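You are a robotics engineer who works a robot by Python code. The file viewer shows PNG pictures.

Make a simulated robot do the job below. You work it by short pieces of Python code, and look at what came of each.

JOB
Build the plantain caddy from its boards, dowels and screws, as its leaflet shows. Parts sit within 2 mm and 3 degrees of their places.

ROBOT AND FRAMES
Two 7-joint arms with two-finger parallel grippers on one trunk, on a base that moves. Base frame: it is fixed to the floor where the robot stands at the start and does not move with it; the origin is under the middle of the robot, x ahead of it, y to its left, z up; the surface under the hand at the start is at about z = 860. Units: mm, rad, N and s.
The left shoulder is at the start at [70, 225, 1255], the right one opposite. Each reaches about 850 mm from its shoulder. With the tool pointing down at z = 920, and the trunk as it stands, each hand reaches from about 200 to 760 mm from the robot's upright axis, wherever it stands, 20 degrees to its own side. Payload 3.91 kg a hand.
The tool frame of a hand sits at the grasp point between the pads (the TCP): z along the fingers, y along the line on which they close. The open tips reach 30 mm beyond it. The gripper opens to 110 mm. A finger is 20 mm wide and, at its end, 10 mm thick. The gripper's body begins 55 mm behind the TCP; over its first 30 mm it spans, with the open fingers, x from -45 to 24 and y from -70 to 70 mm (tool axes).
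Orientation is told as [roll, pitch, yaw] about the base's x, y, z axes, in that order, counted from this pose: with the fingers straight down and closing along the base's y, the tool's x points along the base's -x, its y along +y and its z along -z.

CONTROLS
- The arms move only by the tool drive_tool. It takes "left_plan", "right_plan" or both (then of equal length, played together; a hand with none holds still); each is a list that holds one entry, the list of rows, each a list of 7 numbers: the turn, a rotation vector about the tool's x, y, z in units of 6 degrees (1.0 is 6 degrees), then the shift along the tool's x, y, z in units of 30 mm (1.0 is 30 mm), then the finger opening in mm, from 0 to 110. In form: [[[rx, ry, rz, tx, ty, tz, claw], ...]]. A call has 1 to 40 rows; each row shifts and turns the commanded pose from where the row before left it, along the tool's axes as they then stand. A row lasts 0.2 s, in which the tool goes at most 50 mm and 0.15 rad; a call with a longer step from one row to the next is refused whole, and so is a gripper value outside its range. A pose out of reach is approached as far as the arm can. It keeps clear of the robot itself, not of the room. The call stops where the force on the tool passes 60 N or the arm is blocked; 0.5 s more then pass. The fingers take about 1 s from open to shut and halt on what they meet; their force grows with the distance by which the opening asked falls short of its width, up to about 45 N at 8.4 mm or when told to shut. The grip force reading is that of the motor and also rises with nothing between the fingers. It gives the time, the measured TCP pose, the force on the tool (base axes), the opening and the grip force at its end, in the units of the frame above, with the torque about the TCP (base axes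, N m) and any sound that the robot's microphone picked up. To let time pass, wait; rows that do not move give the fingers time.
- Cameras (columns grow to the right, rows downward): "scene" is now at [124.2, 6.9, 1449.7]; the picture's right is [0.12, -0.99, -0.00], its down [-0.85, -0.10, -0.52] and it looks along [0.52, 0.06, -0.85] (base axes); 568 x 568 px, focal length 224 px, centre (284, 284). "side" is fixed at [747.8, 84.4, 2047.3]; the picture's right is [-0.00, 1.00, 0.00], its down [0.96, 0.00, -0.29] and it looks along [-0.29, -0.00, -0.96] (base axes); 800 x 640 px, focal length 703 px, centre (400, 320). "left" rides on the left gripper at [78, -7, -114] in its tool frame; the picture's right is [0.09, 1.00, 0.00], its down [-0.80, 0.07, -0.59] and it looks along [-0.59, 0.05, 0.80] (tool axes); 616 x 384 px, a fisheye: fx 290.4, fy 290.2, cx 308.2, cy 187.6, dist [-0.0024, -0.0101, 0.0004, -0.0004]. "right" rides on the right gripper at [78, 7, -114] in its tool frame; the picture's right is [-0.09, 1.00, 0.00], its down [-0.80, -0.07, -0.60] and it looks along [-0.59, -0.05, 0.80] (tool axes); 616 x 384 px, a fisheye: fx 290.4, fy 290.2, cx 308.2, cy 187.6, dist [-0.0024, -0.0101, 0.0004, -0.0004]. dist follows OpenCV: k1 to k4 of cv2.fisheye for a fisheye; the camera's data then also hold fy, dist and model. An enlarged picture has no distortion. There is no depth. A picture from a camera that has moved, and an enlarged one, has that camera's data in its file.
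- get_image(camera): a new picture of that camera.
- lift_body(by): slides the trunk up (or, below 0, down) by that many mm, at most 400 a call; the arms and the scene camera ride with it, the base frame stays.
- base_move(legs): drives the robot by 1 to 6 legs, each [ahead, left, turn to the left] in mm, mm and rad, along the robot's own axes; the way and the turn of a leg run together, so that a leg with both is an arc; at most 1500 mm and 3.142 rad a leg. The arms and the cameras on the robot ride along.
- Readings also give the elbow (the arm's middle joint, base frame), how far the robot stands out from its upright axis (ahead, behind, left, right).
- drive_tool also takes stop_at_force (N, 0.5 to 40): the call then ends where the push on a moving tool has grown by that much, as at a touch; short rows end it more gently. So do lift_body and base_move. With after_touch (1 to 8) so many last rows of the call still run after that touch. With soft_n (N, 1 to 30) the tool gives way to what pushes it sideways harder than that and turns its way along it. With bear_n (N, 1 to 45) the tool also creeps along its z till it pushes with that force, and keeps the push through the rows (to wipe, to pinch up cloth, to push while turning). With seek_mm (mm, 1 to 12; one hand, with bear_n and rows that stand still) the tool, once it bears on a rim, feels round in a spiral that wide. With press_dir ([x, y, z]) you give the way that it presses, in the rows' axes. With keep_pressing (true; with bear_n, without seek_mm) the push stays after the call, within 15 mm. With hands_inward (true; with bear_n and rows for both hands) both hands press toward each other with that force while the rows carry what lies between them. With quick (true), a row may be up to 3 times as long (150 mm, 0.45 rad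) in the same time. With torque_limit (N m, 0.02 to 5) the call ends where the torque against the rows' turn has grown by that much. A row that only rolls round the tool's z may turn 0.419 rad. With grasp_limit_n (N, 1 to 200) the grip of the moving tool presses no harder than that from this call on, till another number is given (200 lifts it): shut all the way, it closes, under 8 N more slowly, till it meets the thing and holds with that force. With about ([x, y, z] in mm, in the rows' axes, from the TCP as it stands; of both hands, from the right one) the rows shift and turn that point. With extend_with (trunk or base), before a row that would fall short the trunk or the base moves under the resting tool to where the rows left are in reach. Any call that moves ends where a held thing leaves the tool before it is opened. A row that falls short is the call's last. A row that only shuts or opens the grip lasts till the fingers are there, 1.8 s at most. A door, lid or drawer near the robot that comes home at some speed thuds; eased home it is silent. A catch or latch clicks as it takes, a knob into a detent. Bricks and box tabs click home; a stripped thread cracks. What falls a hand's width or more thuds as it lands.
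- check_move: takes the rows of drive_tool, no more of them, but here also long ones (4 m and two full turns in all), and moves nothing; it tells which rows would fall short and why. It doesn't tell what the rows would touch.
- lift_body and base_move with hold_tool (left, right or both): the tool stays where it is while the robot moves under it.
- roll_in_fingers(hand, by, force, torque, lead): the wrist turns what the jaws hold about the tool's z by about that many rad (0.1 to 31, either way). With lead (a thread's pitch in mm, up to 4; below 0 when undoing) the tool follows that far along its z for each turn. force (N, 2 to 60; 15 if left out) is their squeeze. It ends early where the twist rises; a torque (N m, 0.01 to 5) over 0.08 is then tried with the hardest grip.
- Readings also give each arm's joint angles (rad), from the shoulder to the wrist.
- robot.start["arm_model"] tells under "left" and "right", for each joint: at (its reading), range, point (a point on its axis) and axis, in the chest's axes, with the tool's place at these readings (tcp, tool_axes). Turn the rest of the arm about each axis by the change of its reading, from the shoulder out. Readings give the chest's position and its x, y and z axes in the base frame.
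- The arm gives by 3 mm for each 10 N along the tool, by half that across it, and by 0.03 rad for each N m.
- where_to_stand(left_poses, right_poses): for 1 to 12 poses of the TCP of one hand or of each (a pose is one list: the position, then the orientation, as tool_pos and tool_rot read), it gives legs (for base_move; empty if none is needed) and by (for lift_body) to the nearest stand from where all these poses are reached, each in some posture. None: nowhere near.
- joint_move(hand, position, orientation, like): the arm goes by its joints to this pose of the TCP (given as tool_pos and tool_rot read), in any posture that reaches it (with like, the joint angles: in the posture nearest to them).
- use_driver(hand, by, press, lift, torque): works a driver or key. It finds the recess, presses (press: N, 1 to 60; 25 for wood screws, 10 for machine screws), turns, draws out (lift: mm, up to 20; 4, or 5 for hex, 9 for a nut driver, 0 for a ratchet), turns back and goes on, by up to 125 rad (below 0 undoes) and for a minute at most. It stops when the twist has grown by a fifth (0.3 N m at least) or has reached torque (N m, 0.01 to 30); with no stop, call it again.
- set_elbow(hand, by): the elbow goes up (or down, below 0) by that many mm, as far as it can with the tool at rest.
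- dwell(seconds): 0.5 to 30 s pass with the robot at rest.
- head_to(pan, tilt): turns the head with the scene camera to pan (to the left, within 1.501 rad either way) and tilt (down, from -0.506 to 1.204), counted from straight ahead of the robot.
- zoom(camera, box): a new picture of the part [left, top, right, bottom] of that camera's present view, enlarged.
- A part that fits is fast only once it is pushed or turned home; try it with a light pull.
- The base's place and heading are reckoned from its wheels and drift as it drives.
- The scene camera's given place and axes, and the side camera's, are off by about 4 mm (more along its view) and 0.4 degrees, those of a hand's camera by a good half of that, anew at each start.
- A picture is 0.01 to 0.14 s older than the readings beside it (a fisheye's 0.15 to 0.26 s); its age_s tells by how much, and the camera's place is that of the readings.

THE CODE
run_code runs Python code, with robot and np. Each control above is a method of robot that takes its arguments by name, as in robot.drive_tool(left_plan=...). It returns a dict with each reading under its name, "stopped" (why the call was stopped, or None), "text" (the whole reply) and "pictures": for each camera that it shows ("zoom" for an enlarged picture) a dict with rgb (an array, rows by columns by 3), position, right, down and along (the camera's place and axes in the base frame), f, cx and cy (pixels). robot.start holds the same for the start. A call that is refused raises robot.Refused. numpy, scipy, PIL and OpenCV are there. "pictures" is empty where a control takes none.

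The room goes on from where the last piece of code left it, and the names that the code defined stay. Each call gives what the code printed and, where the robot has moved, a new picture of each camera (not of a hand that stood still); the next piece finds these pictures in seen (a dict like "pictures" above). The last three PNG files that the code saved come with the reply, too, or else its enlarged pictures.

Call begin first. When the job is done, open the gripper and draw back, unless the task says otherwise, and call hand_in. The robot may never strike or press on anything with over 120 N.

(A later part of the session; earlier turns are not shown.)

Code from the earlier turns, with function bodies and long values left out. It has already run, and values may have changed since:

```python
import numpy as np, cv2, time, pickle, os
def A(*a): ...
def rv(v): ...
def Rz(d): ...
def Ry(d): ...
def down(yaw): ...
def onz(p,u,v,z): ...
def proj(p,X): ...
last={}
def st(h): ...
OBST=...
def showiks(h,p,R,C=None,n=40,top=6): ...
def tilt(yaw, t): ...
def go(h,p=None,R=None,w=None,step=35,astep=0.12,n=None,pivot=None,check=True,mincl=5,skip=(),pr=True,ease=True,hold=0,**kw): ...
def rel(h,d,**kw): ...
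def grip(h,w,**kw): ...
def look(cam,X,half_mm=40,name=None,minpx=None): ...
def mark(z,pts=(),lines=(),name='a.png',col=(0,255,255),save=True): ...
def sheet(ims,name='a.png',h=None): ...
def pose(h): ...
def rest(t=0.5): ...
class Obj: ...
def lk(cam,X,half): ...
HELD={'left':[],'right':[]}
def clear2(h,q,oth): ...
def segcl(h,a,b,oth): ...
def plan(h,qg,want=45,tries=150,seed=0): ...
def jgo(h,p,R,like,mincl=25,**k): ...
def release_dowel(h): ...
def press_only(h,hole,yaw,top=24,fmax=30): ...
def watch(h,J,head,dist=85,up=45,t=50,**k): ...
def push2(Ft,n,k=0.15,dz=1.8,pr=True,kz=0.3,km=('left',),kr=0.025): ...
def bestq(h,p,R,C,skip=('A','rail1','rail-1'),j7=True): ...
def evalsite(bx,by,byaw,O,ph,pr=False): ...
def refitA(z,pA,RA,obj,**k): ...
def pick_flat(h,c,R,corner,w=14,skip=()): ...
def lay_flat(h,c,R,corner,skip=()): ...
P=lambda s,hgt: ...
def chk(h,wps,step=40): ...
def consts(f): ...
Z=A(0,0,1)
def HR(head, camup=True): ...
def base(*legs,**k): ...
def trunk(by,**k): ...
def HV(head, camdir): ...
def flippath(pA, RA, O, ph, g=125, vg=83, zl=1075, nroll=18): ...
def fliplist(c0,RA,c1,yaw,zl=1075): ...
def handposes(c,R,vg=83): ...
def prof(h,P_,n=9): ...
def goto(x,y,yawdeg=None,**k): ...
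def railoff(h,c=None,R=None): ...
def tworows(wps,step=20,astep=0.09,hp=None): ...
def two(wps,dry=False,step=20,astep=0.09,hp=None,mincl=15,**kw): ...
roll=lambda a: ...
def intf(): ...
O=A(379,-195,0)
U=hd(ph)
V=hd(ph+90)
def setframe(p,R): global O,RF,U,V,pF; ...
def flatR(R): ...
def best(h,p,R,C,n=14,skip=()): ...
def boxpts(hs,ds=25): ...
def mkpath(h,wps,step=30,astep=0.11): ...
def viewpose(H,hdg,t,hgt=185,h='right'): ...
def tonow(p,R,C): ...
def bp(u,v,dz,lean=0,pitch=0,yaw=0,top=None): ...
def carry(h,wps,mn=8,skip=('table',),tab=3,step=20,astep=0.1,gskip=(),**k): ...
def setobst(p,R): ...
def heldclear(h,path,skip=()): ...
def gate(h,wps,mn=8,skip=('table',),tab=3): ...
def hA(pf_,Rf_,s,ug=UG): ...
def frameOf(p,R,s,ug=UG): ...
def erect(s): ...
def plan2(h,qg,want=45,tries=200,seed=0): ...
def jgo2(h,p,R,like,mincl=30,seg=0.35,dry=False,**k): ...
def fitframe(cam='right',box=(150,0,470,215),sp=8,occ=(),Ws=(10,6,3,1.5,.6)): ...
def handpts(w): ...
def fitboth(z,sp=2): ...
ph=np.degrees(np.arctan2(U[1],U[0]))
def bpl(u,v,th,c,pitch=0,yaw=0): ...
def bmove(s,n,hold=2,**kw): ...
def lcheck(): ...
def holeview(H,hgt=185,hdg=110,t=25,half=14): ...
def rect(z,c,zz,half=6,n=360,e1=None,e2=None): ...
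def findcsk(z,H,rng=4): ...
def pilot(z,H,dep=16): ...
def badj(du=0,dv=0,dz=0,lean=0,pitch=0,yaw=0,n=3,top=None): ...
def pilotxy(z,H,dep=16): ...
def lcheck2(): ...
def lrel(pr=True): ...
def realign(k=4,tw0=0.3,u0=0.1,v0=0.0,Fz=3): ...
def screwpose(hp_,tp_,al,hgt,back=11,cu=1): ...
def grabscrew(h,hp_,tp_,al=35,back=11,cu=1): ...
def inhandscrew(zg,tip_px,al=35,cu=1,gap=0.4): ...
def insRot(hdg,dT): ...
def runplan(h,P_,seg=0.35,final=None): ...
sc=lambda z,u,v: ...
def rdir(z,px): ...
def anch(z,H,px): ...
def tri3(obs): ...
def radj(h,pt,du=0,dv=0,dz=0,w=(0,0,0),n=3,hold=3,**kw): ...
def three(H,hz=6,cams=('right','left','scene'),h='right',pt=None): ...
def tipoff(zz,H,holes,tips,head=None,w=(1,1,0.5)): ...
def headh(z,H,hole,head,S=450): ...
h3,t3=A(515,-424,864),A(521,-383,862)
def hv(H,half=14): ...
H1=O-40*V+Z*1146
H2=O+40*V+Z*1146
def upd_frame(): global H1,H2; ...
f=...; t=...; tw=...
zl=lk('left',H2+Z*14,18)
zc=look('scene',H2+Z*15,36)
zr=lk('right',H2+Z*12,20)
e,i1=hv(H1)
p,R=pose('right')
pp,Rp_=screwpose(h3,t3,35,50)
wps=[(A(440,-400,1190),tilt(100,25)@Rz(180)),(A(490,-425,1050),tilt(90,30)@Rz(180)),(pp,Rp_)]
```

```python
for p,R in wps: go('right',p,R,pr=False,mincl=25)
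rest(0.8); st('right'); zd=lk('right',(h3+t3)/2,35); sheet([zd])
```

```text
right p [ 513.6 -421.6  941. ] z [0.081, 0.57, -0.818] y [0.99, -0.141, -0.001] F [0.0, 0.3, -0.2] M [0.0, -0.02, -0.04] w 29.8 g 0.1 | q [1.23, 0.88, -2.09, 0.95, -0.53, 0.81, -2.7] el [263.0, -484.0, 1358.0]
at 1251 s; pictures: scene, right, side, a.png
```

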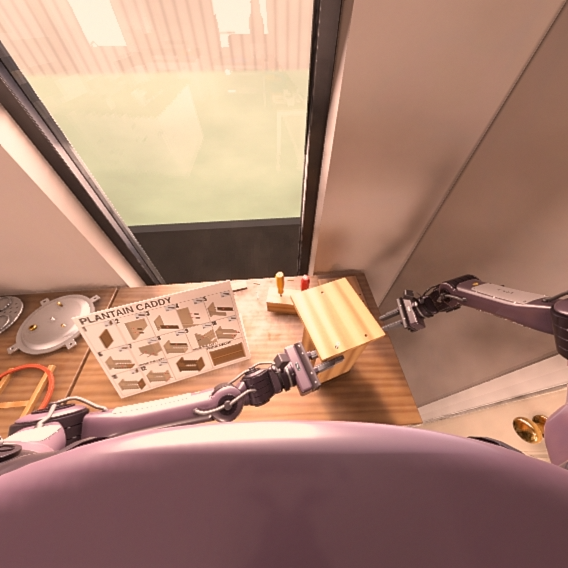

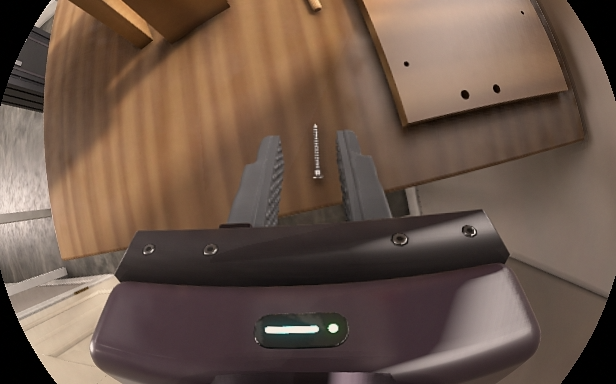

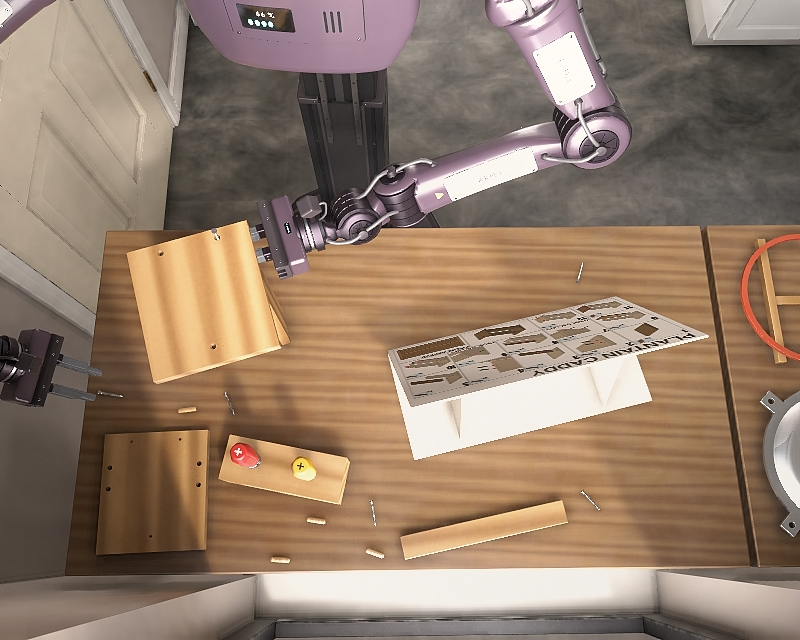

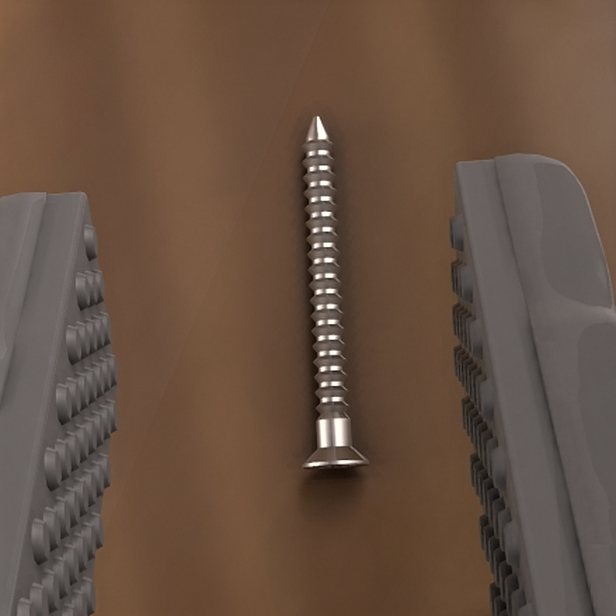

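```python
hp_=onz(zd,336,464,864); tp_=onz(zd,317,116,861.8); print(hp_,tp_,np.linalg.norm(tp_-hp_))
go('right',*screwpose(hp_,tp_,35,12),w=20,step=15,mincl=-30,hold=2,pr=False)
zg=grabscrew('right',hp_,tp_); assert 1.5<last['right_gripper_width']<4
rel('right',[0,0,40],step=8); rest(); zh=lk('right',(hp_+tp_)/2+Z*40,30)
sheet([mark(zg,pts=[proj(zg,hp_),proj(zg,tp_)],save=False),zh])
```

```text
[ 515.96 -420.4   864.  ] [ 522.41 -380.06  861.8 ] 40.90652115842898
  >> stopped in row 8 (right hand): the force on the tool changed by as much as was asked; the commanded pose now lies on the row's line, as far along as the tool got
right p [ 516.2 -417.4  891.3] z [0.088, 0.568, -0.819] y [0.988, -0.154, -0.001] F [-0.3, -0.5, 0.3] M [0.0, 0.03, 0.01] w 15.8 g 0.1 | q [1.08, 0.74, -2.06, 0.73, -0.42, 0.86, -2.66] el [279.0, -456.0, 1320.0] 
right p [ 515.9 -417.8  891.7] z [0.088, 0.569, -0.818] y [0.988, -0.157, -0.002] F [-0.4, 0.1, -0.6] M [0.04, 0.0, -0.02] w 2.8 g 45.3 | q [1.08, 0.74, -2.07, 0.72, -0.43, 0.87, -2.66] el [279.0, -456.0, 1320.0] 
right p [ 515.8 -417.8  932.1] z [0.088, 0.569, -0.818] y [0.988, -0.157, -0.002] F [0.1, -0.6, -0.1] M [0.01, -0.01, -0.02] w 2.8 g 45.2 | q [1.2, 0.86, -2.08, 0.93, -0.5, 0.8, -2.68] el [268.0, -478.0, 1351.0]
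at 1261 s; pictures: scene, right, side, a.png
```

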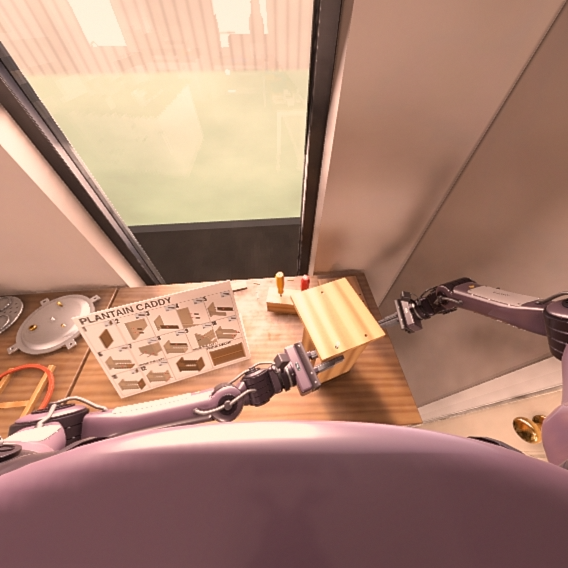

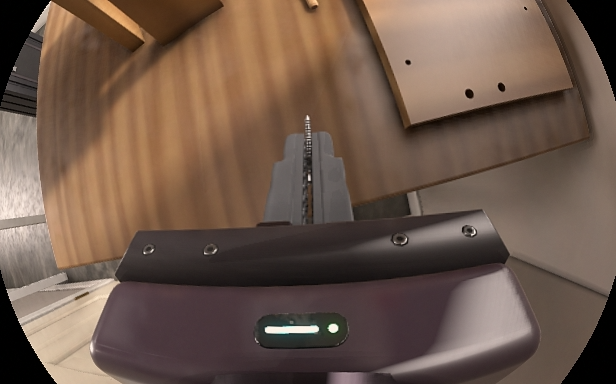

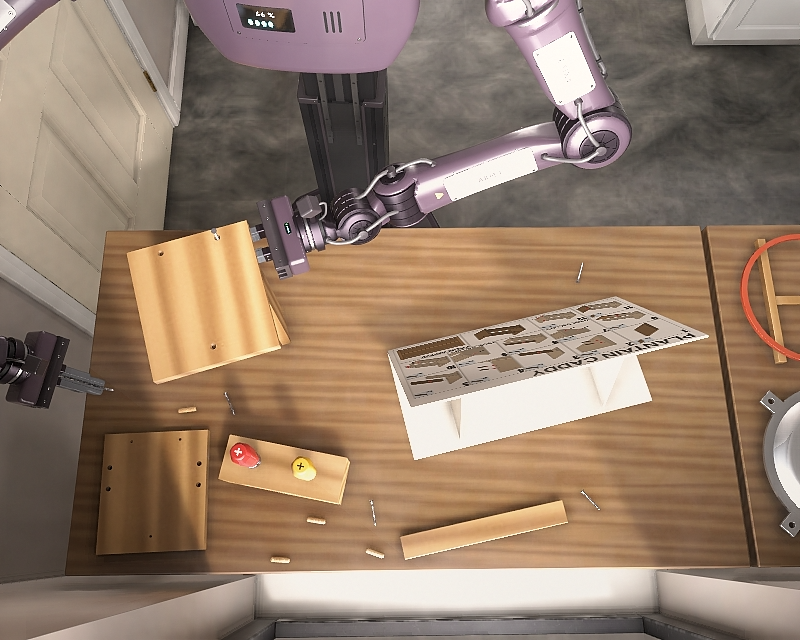

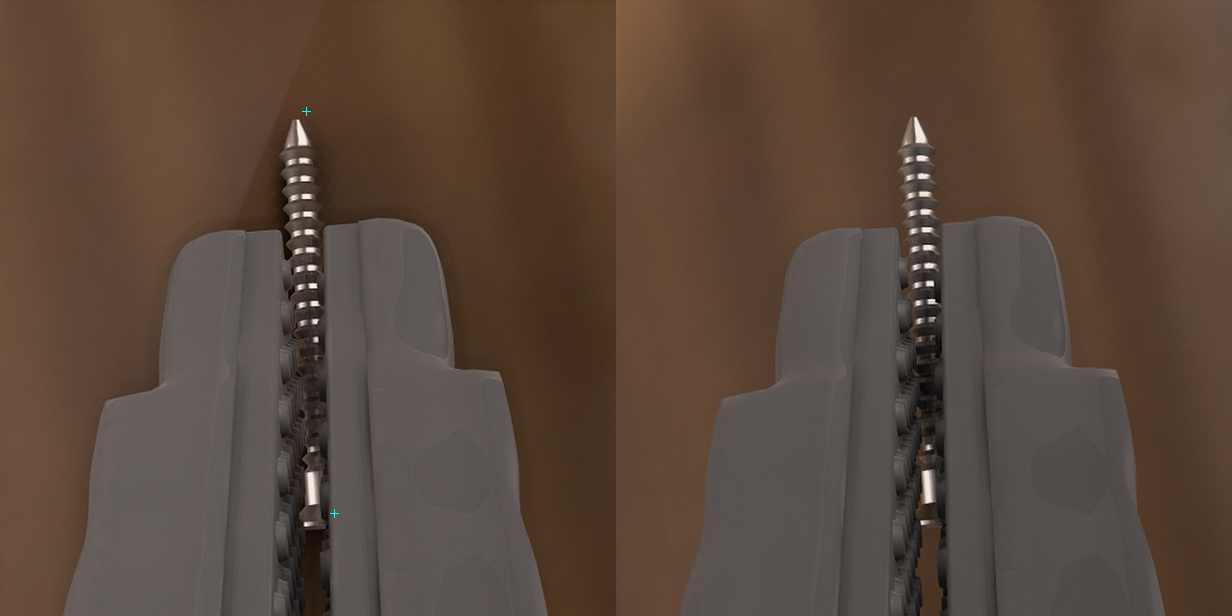

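```python
tT,dT=inhandscrew(zg,(296,119)); print(tT,dT); dT=Ry(1.2)@dT if False else dT; HELD['right']=[(tT,6)]
go('right',*wps[1],pr=False,mincl=20); go('right',A(445,-410,1190),wps[0][1],pr=False,mincl=25)
Ri=rv(U*np.radians(1.2))@insRot(ph+90 if False else 107.5,dT); pv=H1+Z*70-90*V-Ri@tT
jgo2('right',pv,Ri,A(2.1,1.2,-2.25,1.7,-1.3,1.1,0.1),want=40,mincl=34)
go('right',H1+Z*45-Ri@tT,Ri,pr=False,mincl=15); go('right',H1+Z*6-Ri@tT,Ri,step=12,hold=2,mincl=10); rest(0.6); upd_frame()
zz=three(H1); sheet(zz,h=600)
```

```text
[14.67 -0.22 45.44] [0.79 0.   0.62]
direct (49.695121340942706, 'wallR5')
right p [ 412.1 -352.2 1254.6] z [-0.245, 0.765, -0.596] y [-0.952, -0.305, -0.001] F [-0.3, 0.1, 0.2] M [0.0, 0.0, 0.0] w 2.8 g 44.7 | q [2.09, 1.23, -2.21, 1.62, -1.46, 1.09, -0.05] el [176.0, -537.0, 1484.0] 
right p [ 387.2 -265.9 1190. ] z [-0.235, 0.757, -0.61] y [-0.955, -0.297, -0.001] F [-0.1, -0.2, 0.8] M [-0.01, -0.03, -0.01] w 2.8 g 45.2 | q [1.91, 1.3, -2.16, 1.92, -1.01, 0.87, 0.37] el [164.0, -543.0, 1455.0] 
L top [ 1.73 -0.66  0.63] foot [ 3.15 -2.54] twist 0.85 | frame [ 364.2  -200.69 1128.76] 17.35 F [-0.2, -0.6, 0.5]
   M uvz [0.01 0.02 0.02] F uvz [-0.4 -0.5  0.5]
at 1272 s; pictures: scene, right, side, a.png
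```

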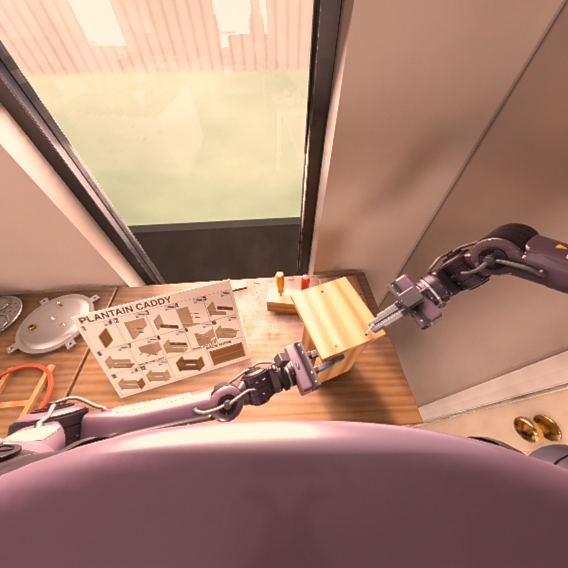

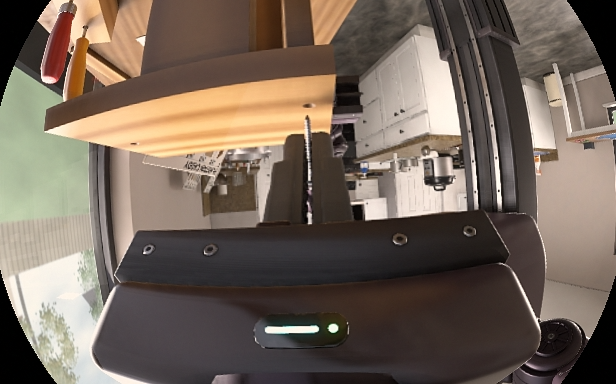

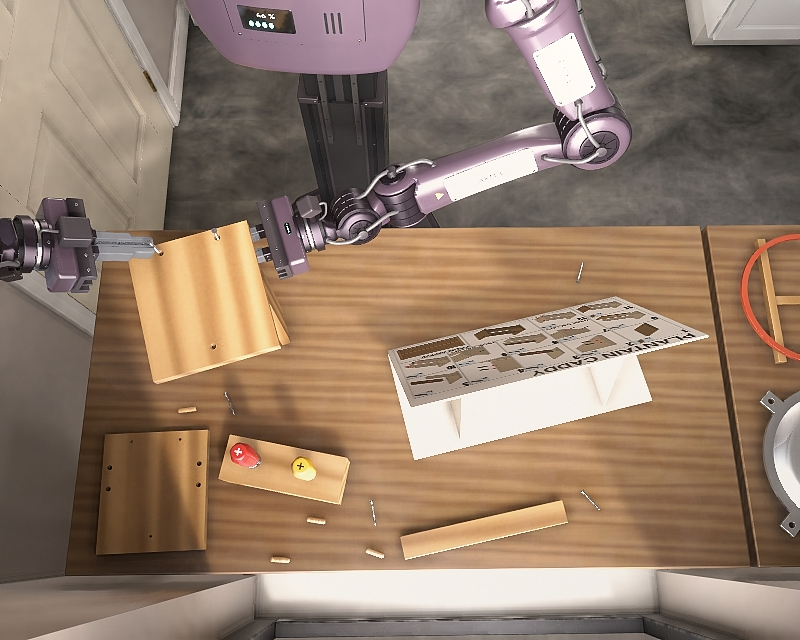

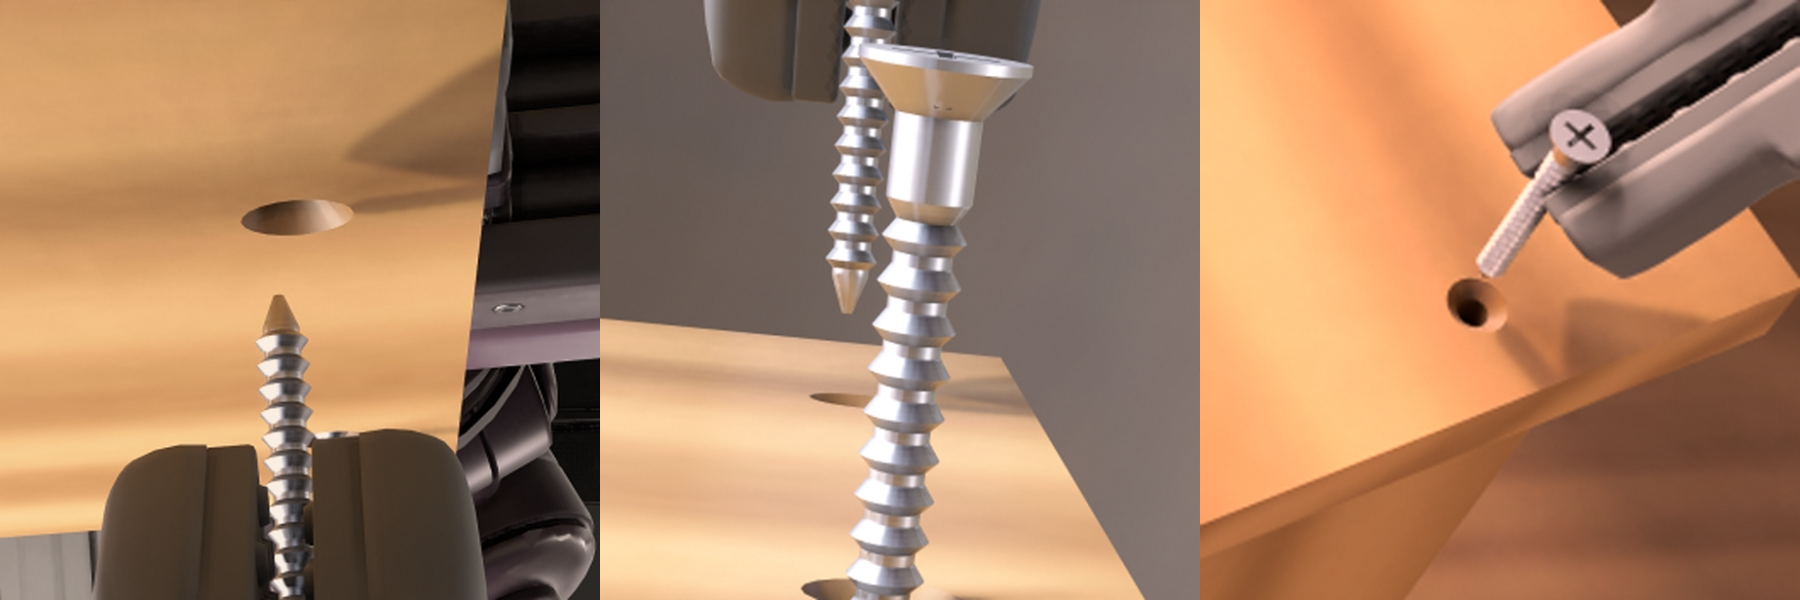

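```python
e=tipoff(zz,H1,[(297,217),(265,402),(277,305)],[(278,294),(247,313),(284,275)],head=(381,135))
radj('right',tT,-e[0],-e[1],-(e[2]-1.0),n=4); rest(); zz=three(H1); sheet(zz,h=600)
```

```text
tip [ 1.88 -0.36  5.82] [0.05, 0.13, 0.16]
tip (first two) [ 1.91 -0.5   5.85] [0.09, 0.09]
head [ 1.35 -0.92 46.82]
at 1274 s; pictures: scene, right, side, a.png
```

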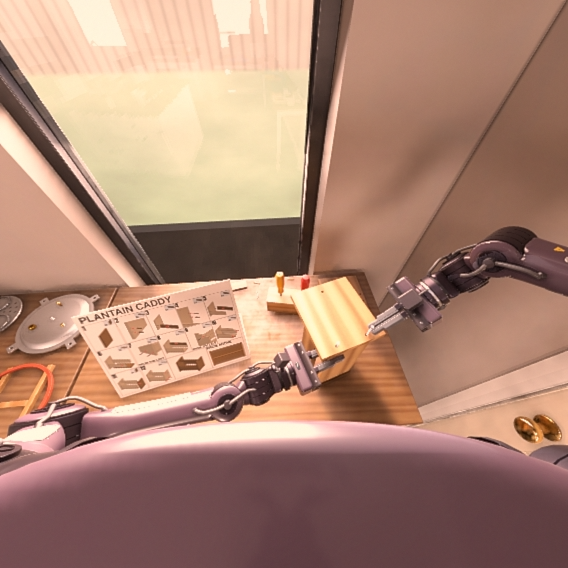

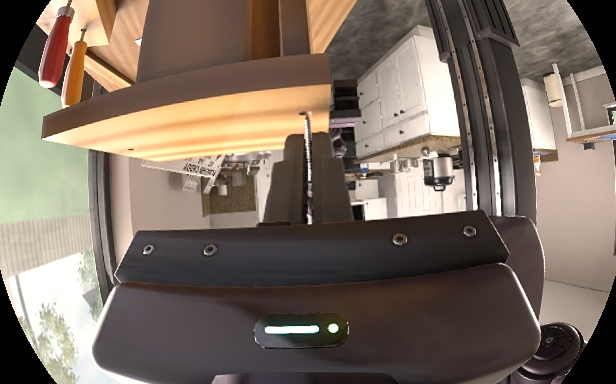

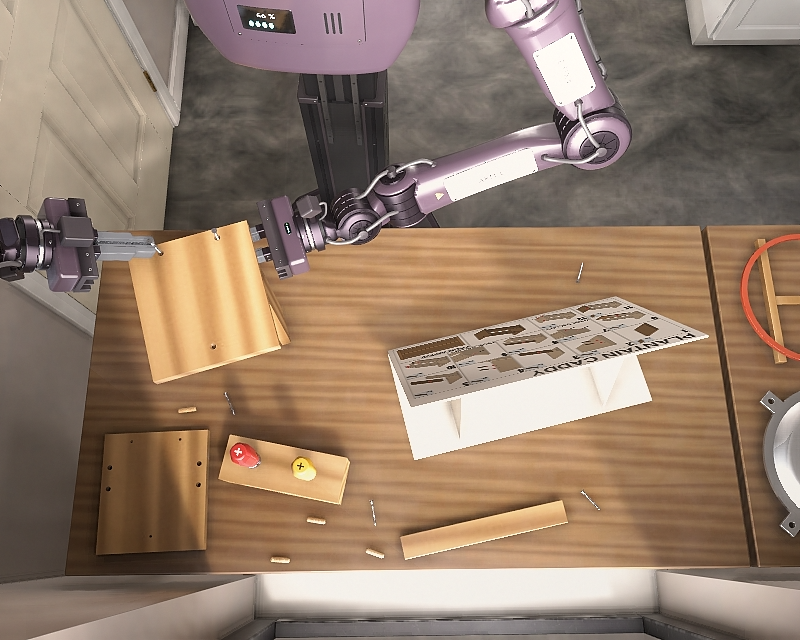

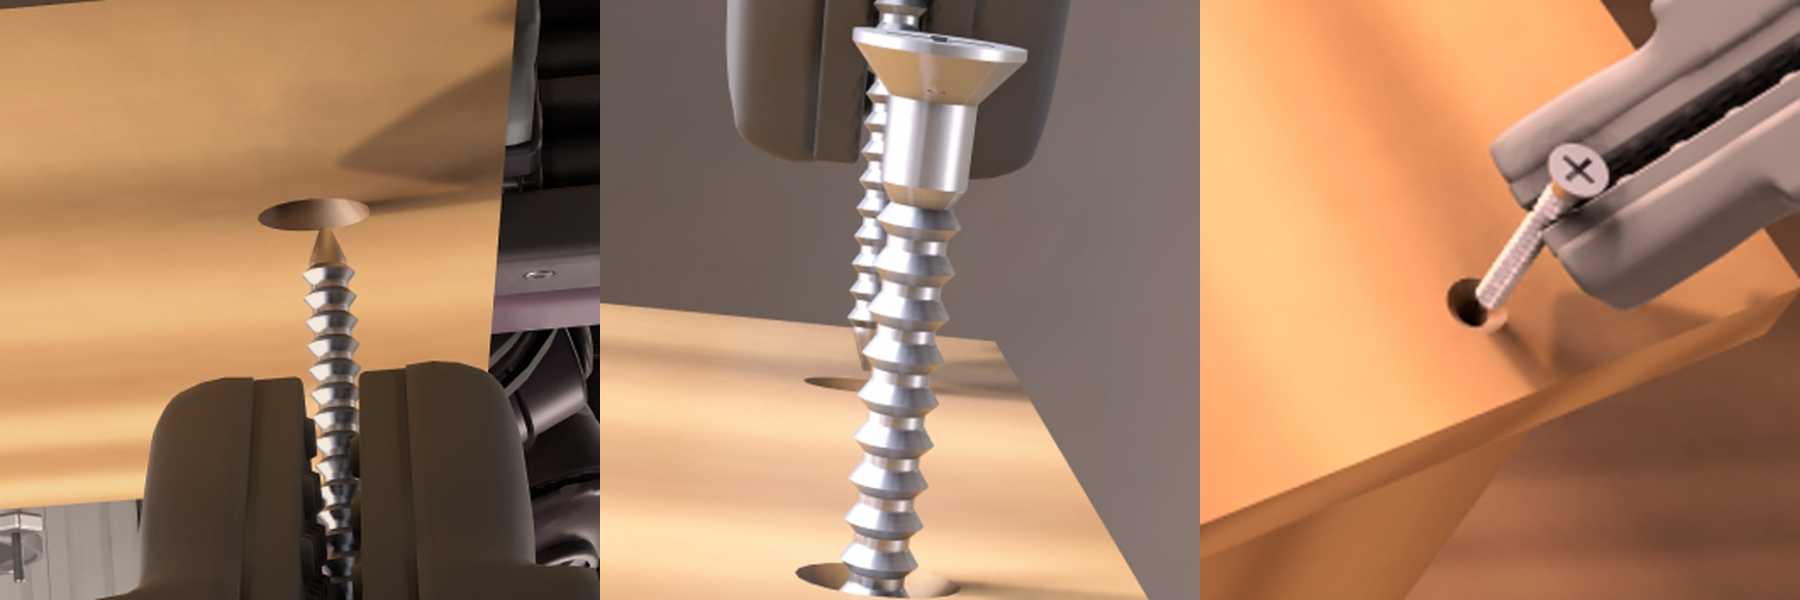

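```python
e=tipoff([zz[0],zz[2]],H1,[(313,214),(277,305)],[(326,228),(283,307)],head=(378,169),w=(1,1))
radj('right',tT,-e[0]+0.1,-e[1]*0.8,-1.5,n=3); rest(); z0=three(H1,cams=('right','scene')); UVZ=np.array([U,V,Z])
for i in range(5):
    radj('right',tT,0,0,-2.1,n=2,hold=2); F=np.array(last['right_force']); print(i,last['right_tool_pos'],np.round(UVZ@F,1))
    if np.linalg.norm(F)>3: break
rest(0.5); print(UVZ@np.array(last['right_mean force'])); z1=three(H1,cams=('right','scene')); lrel(); sheet(z0+z1,h=450)
```

```text
tip [-0.9   0.01  1.14] [0.0, 0.0]
head [-1.11 -0.47 42.14]
0 [384.2, -265.6, 1182.6] [-0.3  0.4 -0.5]
1 [385.7, -266.0, 1179.3] [0.3 0.3 0.6]
2 [384.3, -266.3, 1177.6] [0.4 0.1 0.5]
3 [385.0, -266.1, 1175.8] [0.3 0.1 0.8]
4 [385.4, -266.9, 1173.3] [-0.1  1.2  0.1]
[0.03 0.13 0.37]
L top [ 1.66 -0.53  0.66] foot [ 3.09 -2.45] twist 0.84 | frame [ 364.31 -200.79 1128.79] 17.39 F [-0.4, 0.7, -0.6]
at 1282 s; pictures: scene, right, side, a.png
```

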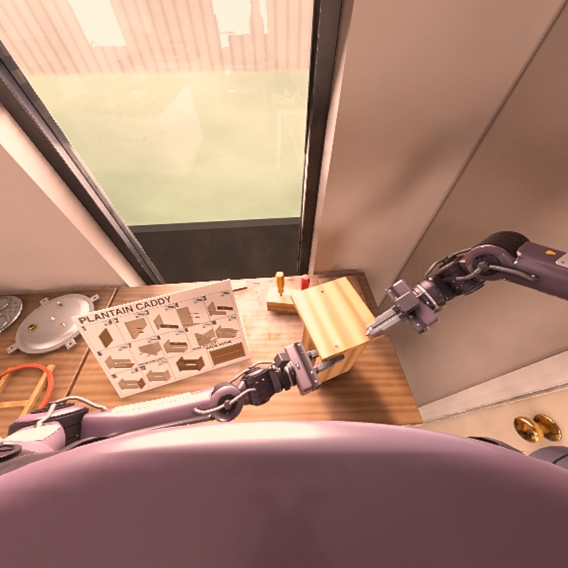

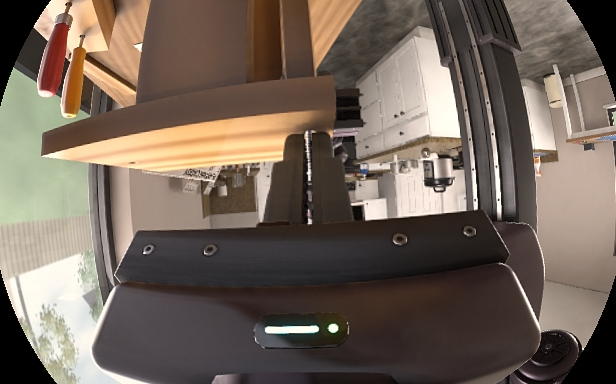

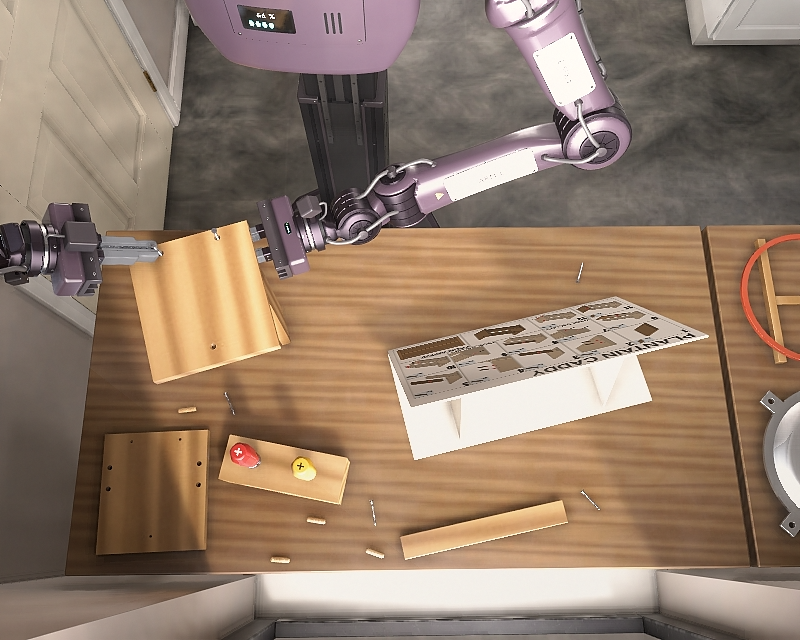

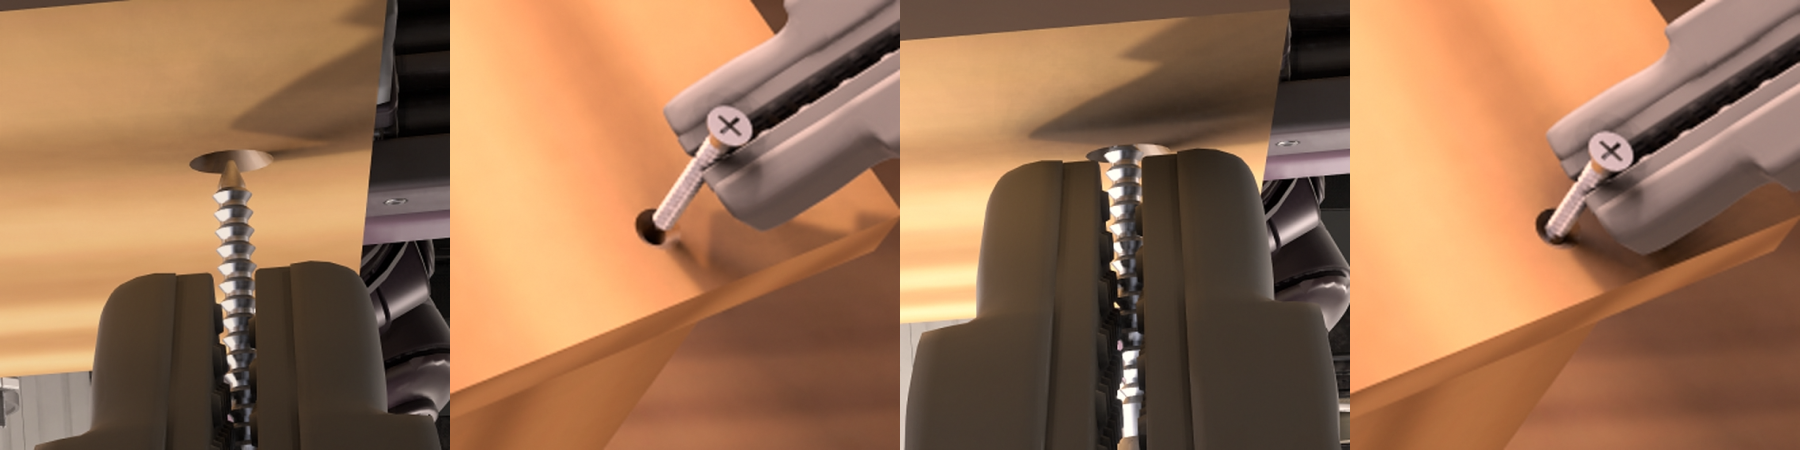

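```python
grip('right',6.5); rest(0.6); grip('right',18); rest(0.6); HELD['right']=[]
p,R=pose('right'); go('right',p-25*V+Z*14,R,step=8,check=False,hold=1); rest(); 
z1=[lk('right',H1+Z*12,22),look('scene',H1+Z*15,36),lk('left',H2+Z*14,18)]; sheet(z1,h=600)
```

```text
right p [ 392.8 -289.5 1187. ] z [-0.24, 0.759, -0.606] y [-0.954, -0.3, 0.002] F [0.3, -1.7, -0.4] M [0.01, -0.02, -0.01] w 17.9 g 0.1 | q [1.91, 1.3, -2.17, 1.84, -1.08, 0.92, 0.27] el [166.0, -542.0, 1457.0]
at 1286 s; pictures: scene, right, side, a.png
```

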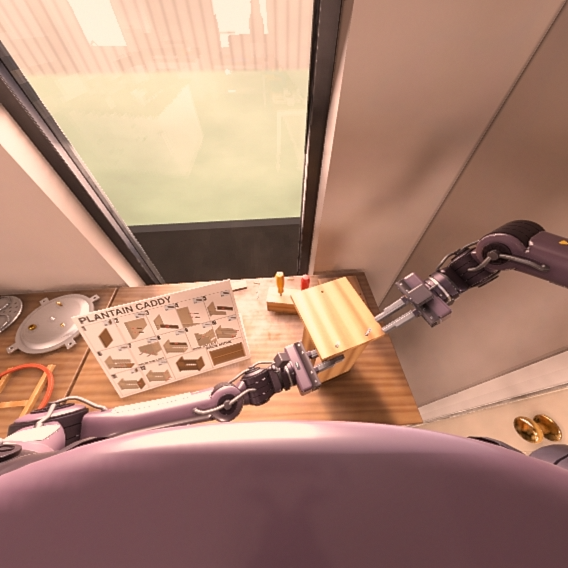

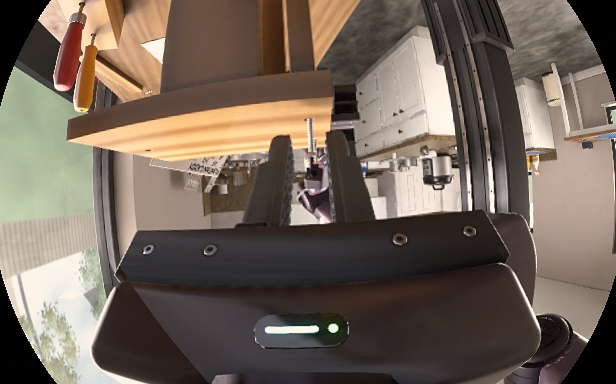

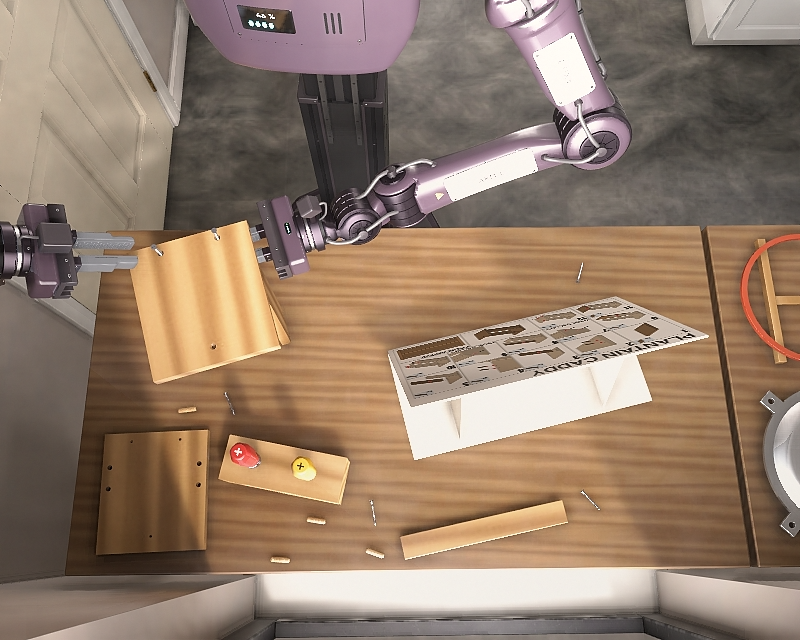

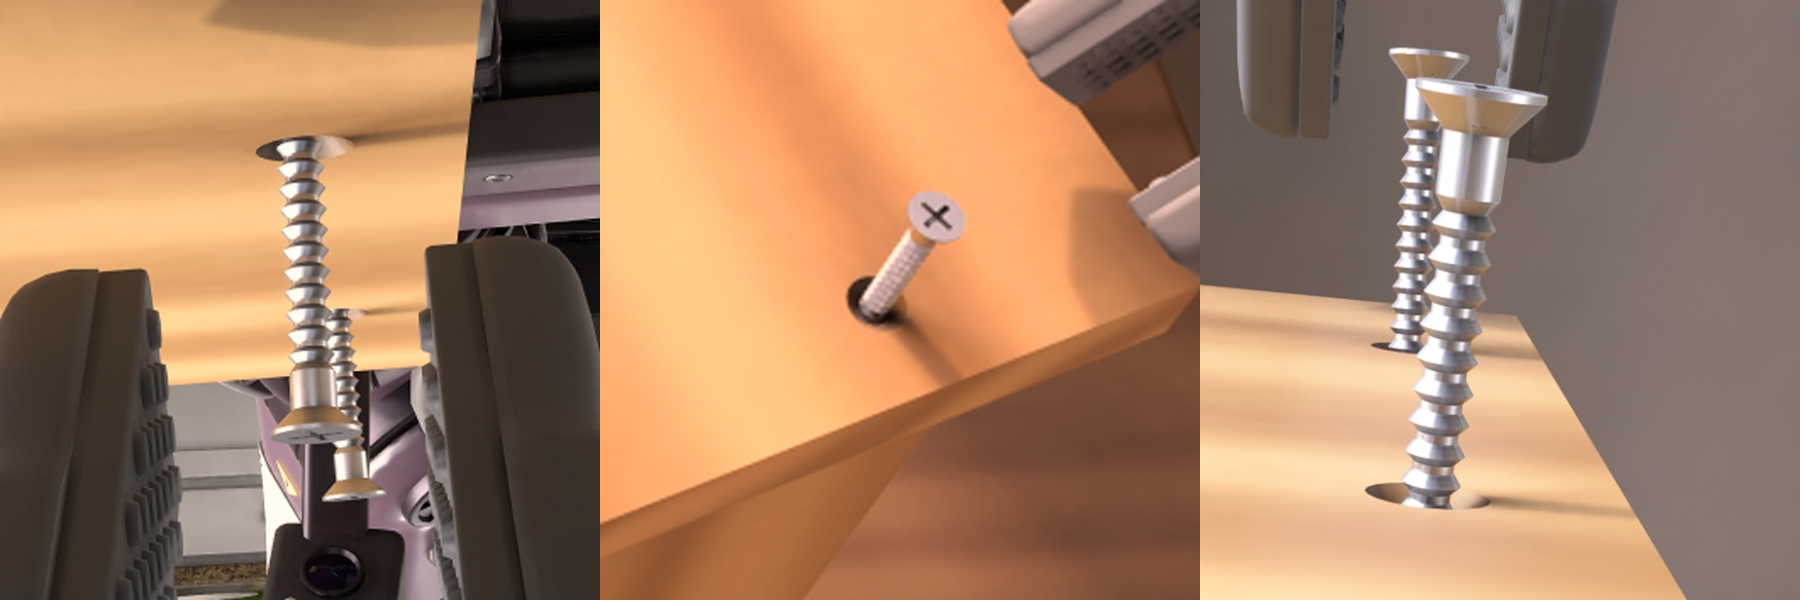

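```python
print(headh(z1[0],H1,(305,150),(317,436),600))
OBST['scr1']=(H1+Z*13,np.eye(3),A(4,4,13)); OBST['scr2']=(H2+Z*12,np.eye(3),A(4,4,13))
zs_=lk('right',A(641,-132,990),95)
p,R=pose('right'); go('right',p-15*V+Z*85,R,pr=False,w=60,mincl=5)
pr_=A(641,-132,1190); showiks('right',pr_,down(150),n=30,top=4)
jgo2('right',pr_,down(150),A(1.95,0,-2.3,1.05,-1.0,0.7,0.0),dry=True); sheet([zs_])
```

```text
[ 0.75 -0.02 24.72]
  q [2.01, -0.06, -2.55, 1.07, -0.81, 0.83, 0.13] mg 0.02 el [364.0, -241.0, 1548.0] (91, 'wallF18') 96
  q [1.73, 0.04, -1.92, 0.77, -1.45, 0.36, -0.38] mg 0.02 el [384.0, -263.0, 1476.0] (91, 'wallF18') 120
plan (46.54126895151467, 'wallR5') cap 45 [[2.1, 0.51, -2.21, 1.35, -1.23, 0.79, 0.07], [1.94, -0.02, -2.39, 1.0, -1.04, 0.74, -0.04]]
   [393, -303, 1274] el [153, -543, 1470] 47 wallR5
   [437, -295, 1266] el [203, -522, 1497] 68 wallR5
   [481, -282, 1261] el [248, -490, 1522] 85 A23
   [525, -264, 1259] el [287, -448, 1543] 82 A23
   [567, -238, 1261] el [317, -398, 1560] 82 A23
   [567, -238, 1261] el [317, -398, 1560] 82 A23
   [589, -218, 1242] el [337, -363, 1557] 61 A23
   [608, -194, 1223] el [353, -327, 1550] 48 A23
   [626, -166, 1206] el [365, -289, 1541] 52 A23
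   [641, -132, 1190] el [371, -251, 1529] 70 A23
at 1288 s; pictures: scene, right, side, a.png
```

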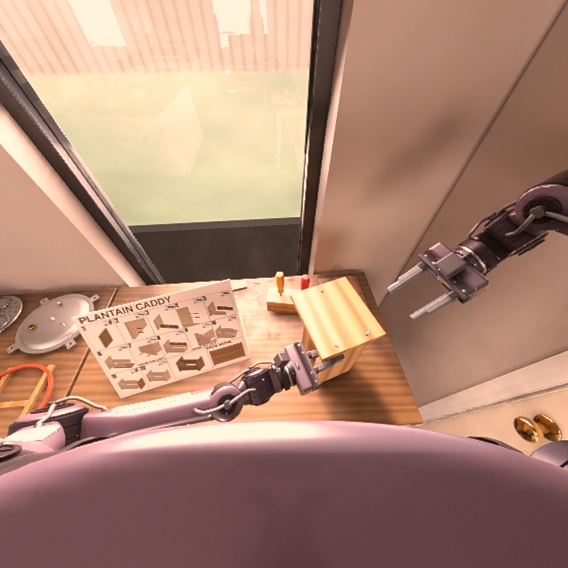

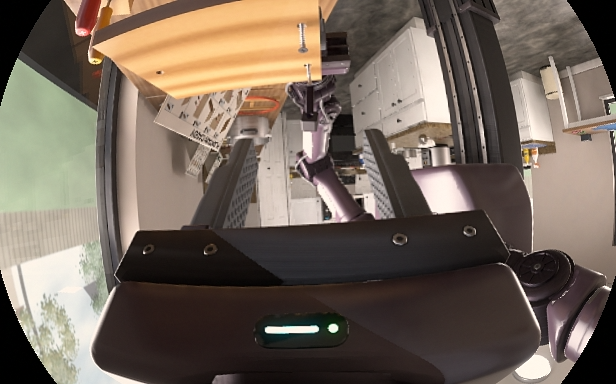

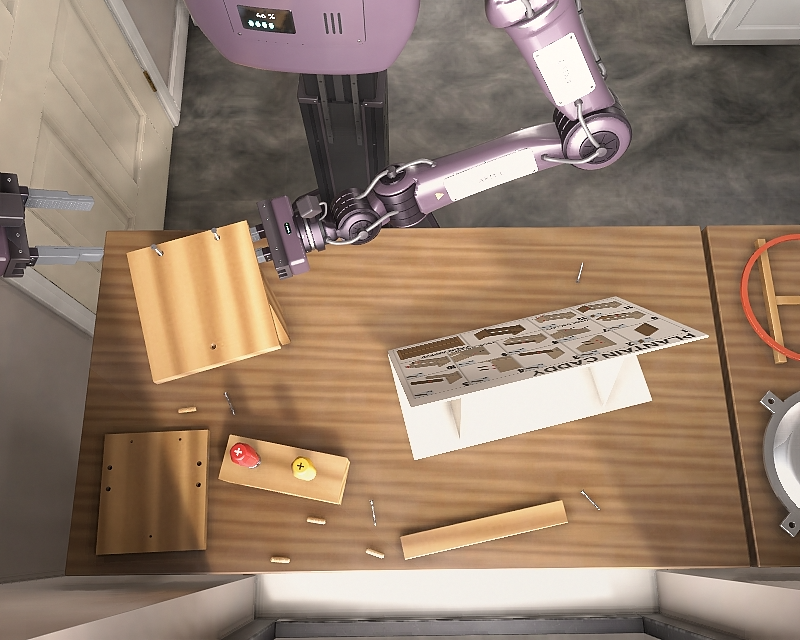

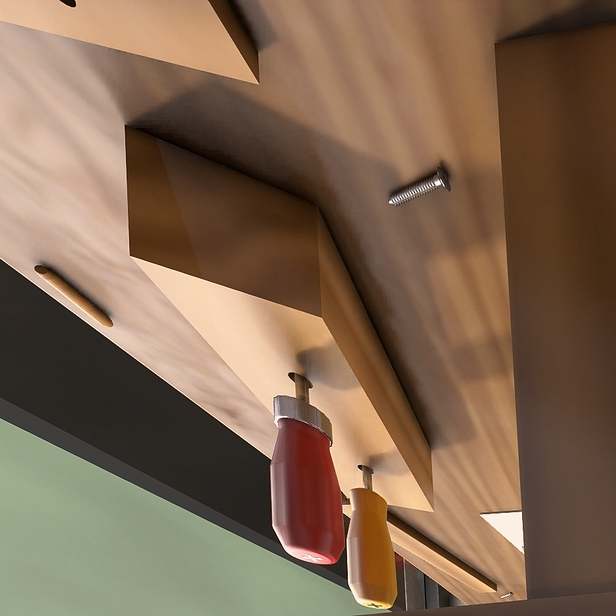

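```python
jgo2('right',pr_,down(150),A(1.95,0,-2.3,1.05,-1.0,0.7,0.0),mincl=40)
go('right',A(641,-132,1115),down(150),w=70,mincl=10,hold=2); rest(0.8)
zd1=lk('right',A(641,-132,1010),70); zd1b=lk('right',A(641,-132,1061),28); zs_=look('side',A(643,-137,1030),45); print(last['chest position']); sheet([zd1,zd1b,zs_],h=600)
```

```text
plan (46.54126895151467, 'wallR5') cap 45 [[2.1, 0.51, -2.21, 1.35, -1.23, 0.79, 0.07], [1.94, -0.02, -2.39, 1.0, -1.04, 0.74, -0.04]]
right p [ 641.1 -130.4 1190.1] z [-0.002, -0.003, -1.0] y [-0.505, -0.863, 0.003] F [1.0, 0.4, 0.7] M [0.02, 0.01, 0.0] w 59.9 g 0.1 | q [1.92, 0.01, -2.32, 1.01, -1.09, 0.68, -0.07] el [375.0, -258.0, 1526.0] 
right p [ 640.1 -131.6 1114.1] z [-0.001, -0.002, -1.0] y [-0.497, -0.868, 0.002] F [0.1, -0.4, 0.1] M [-0.02, 0.0, -0.02] w 70.0 g 0.0 | q [1.72, 0.02, -2.24, 0.91, -1.11, 0.52, -0.15] el [386.0, -262.0, 1477.0] 
[36.5, -23.8, 1439.7]
at 1297 s; pictures: scene, right, left, side, a.png
```

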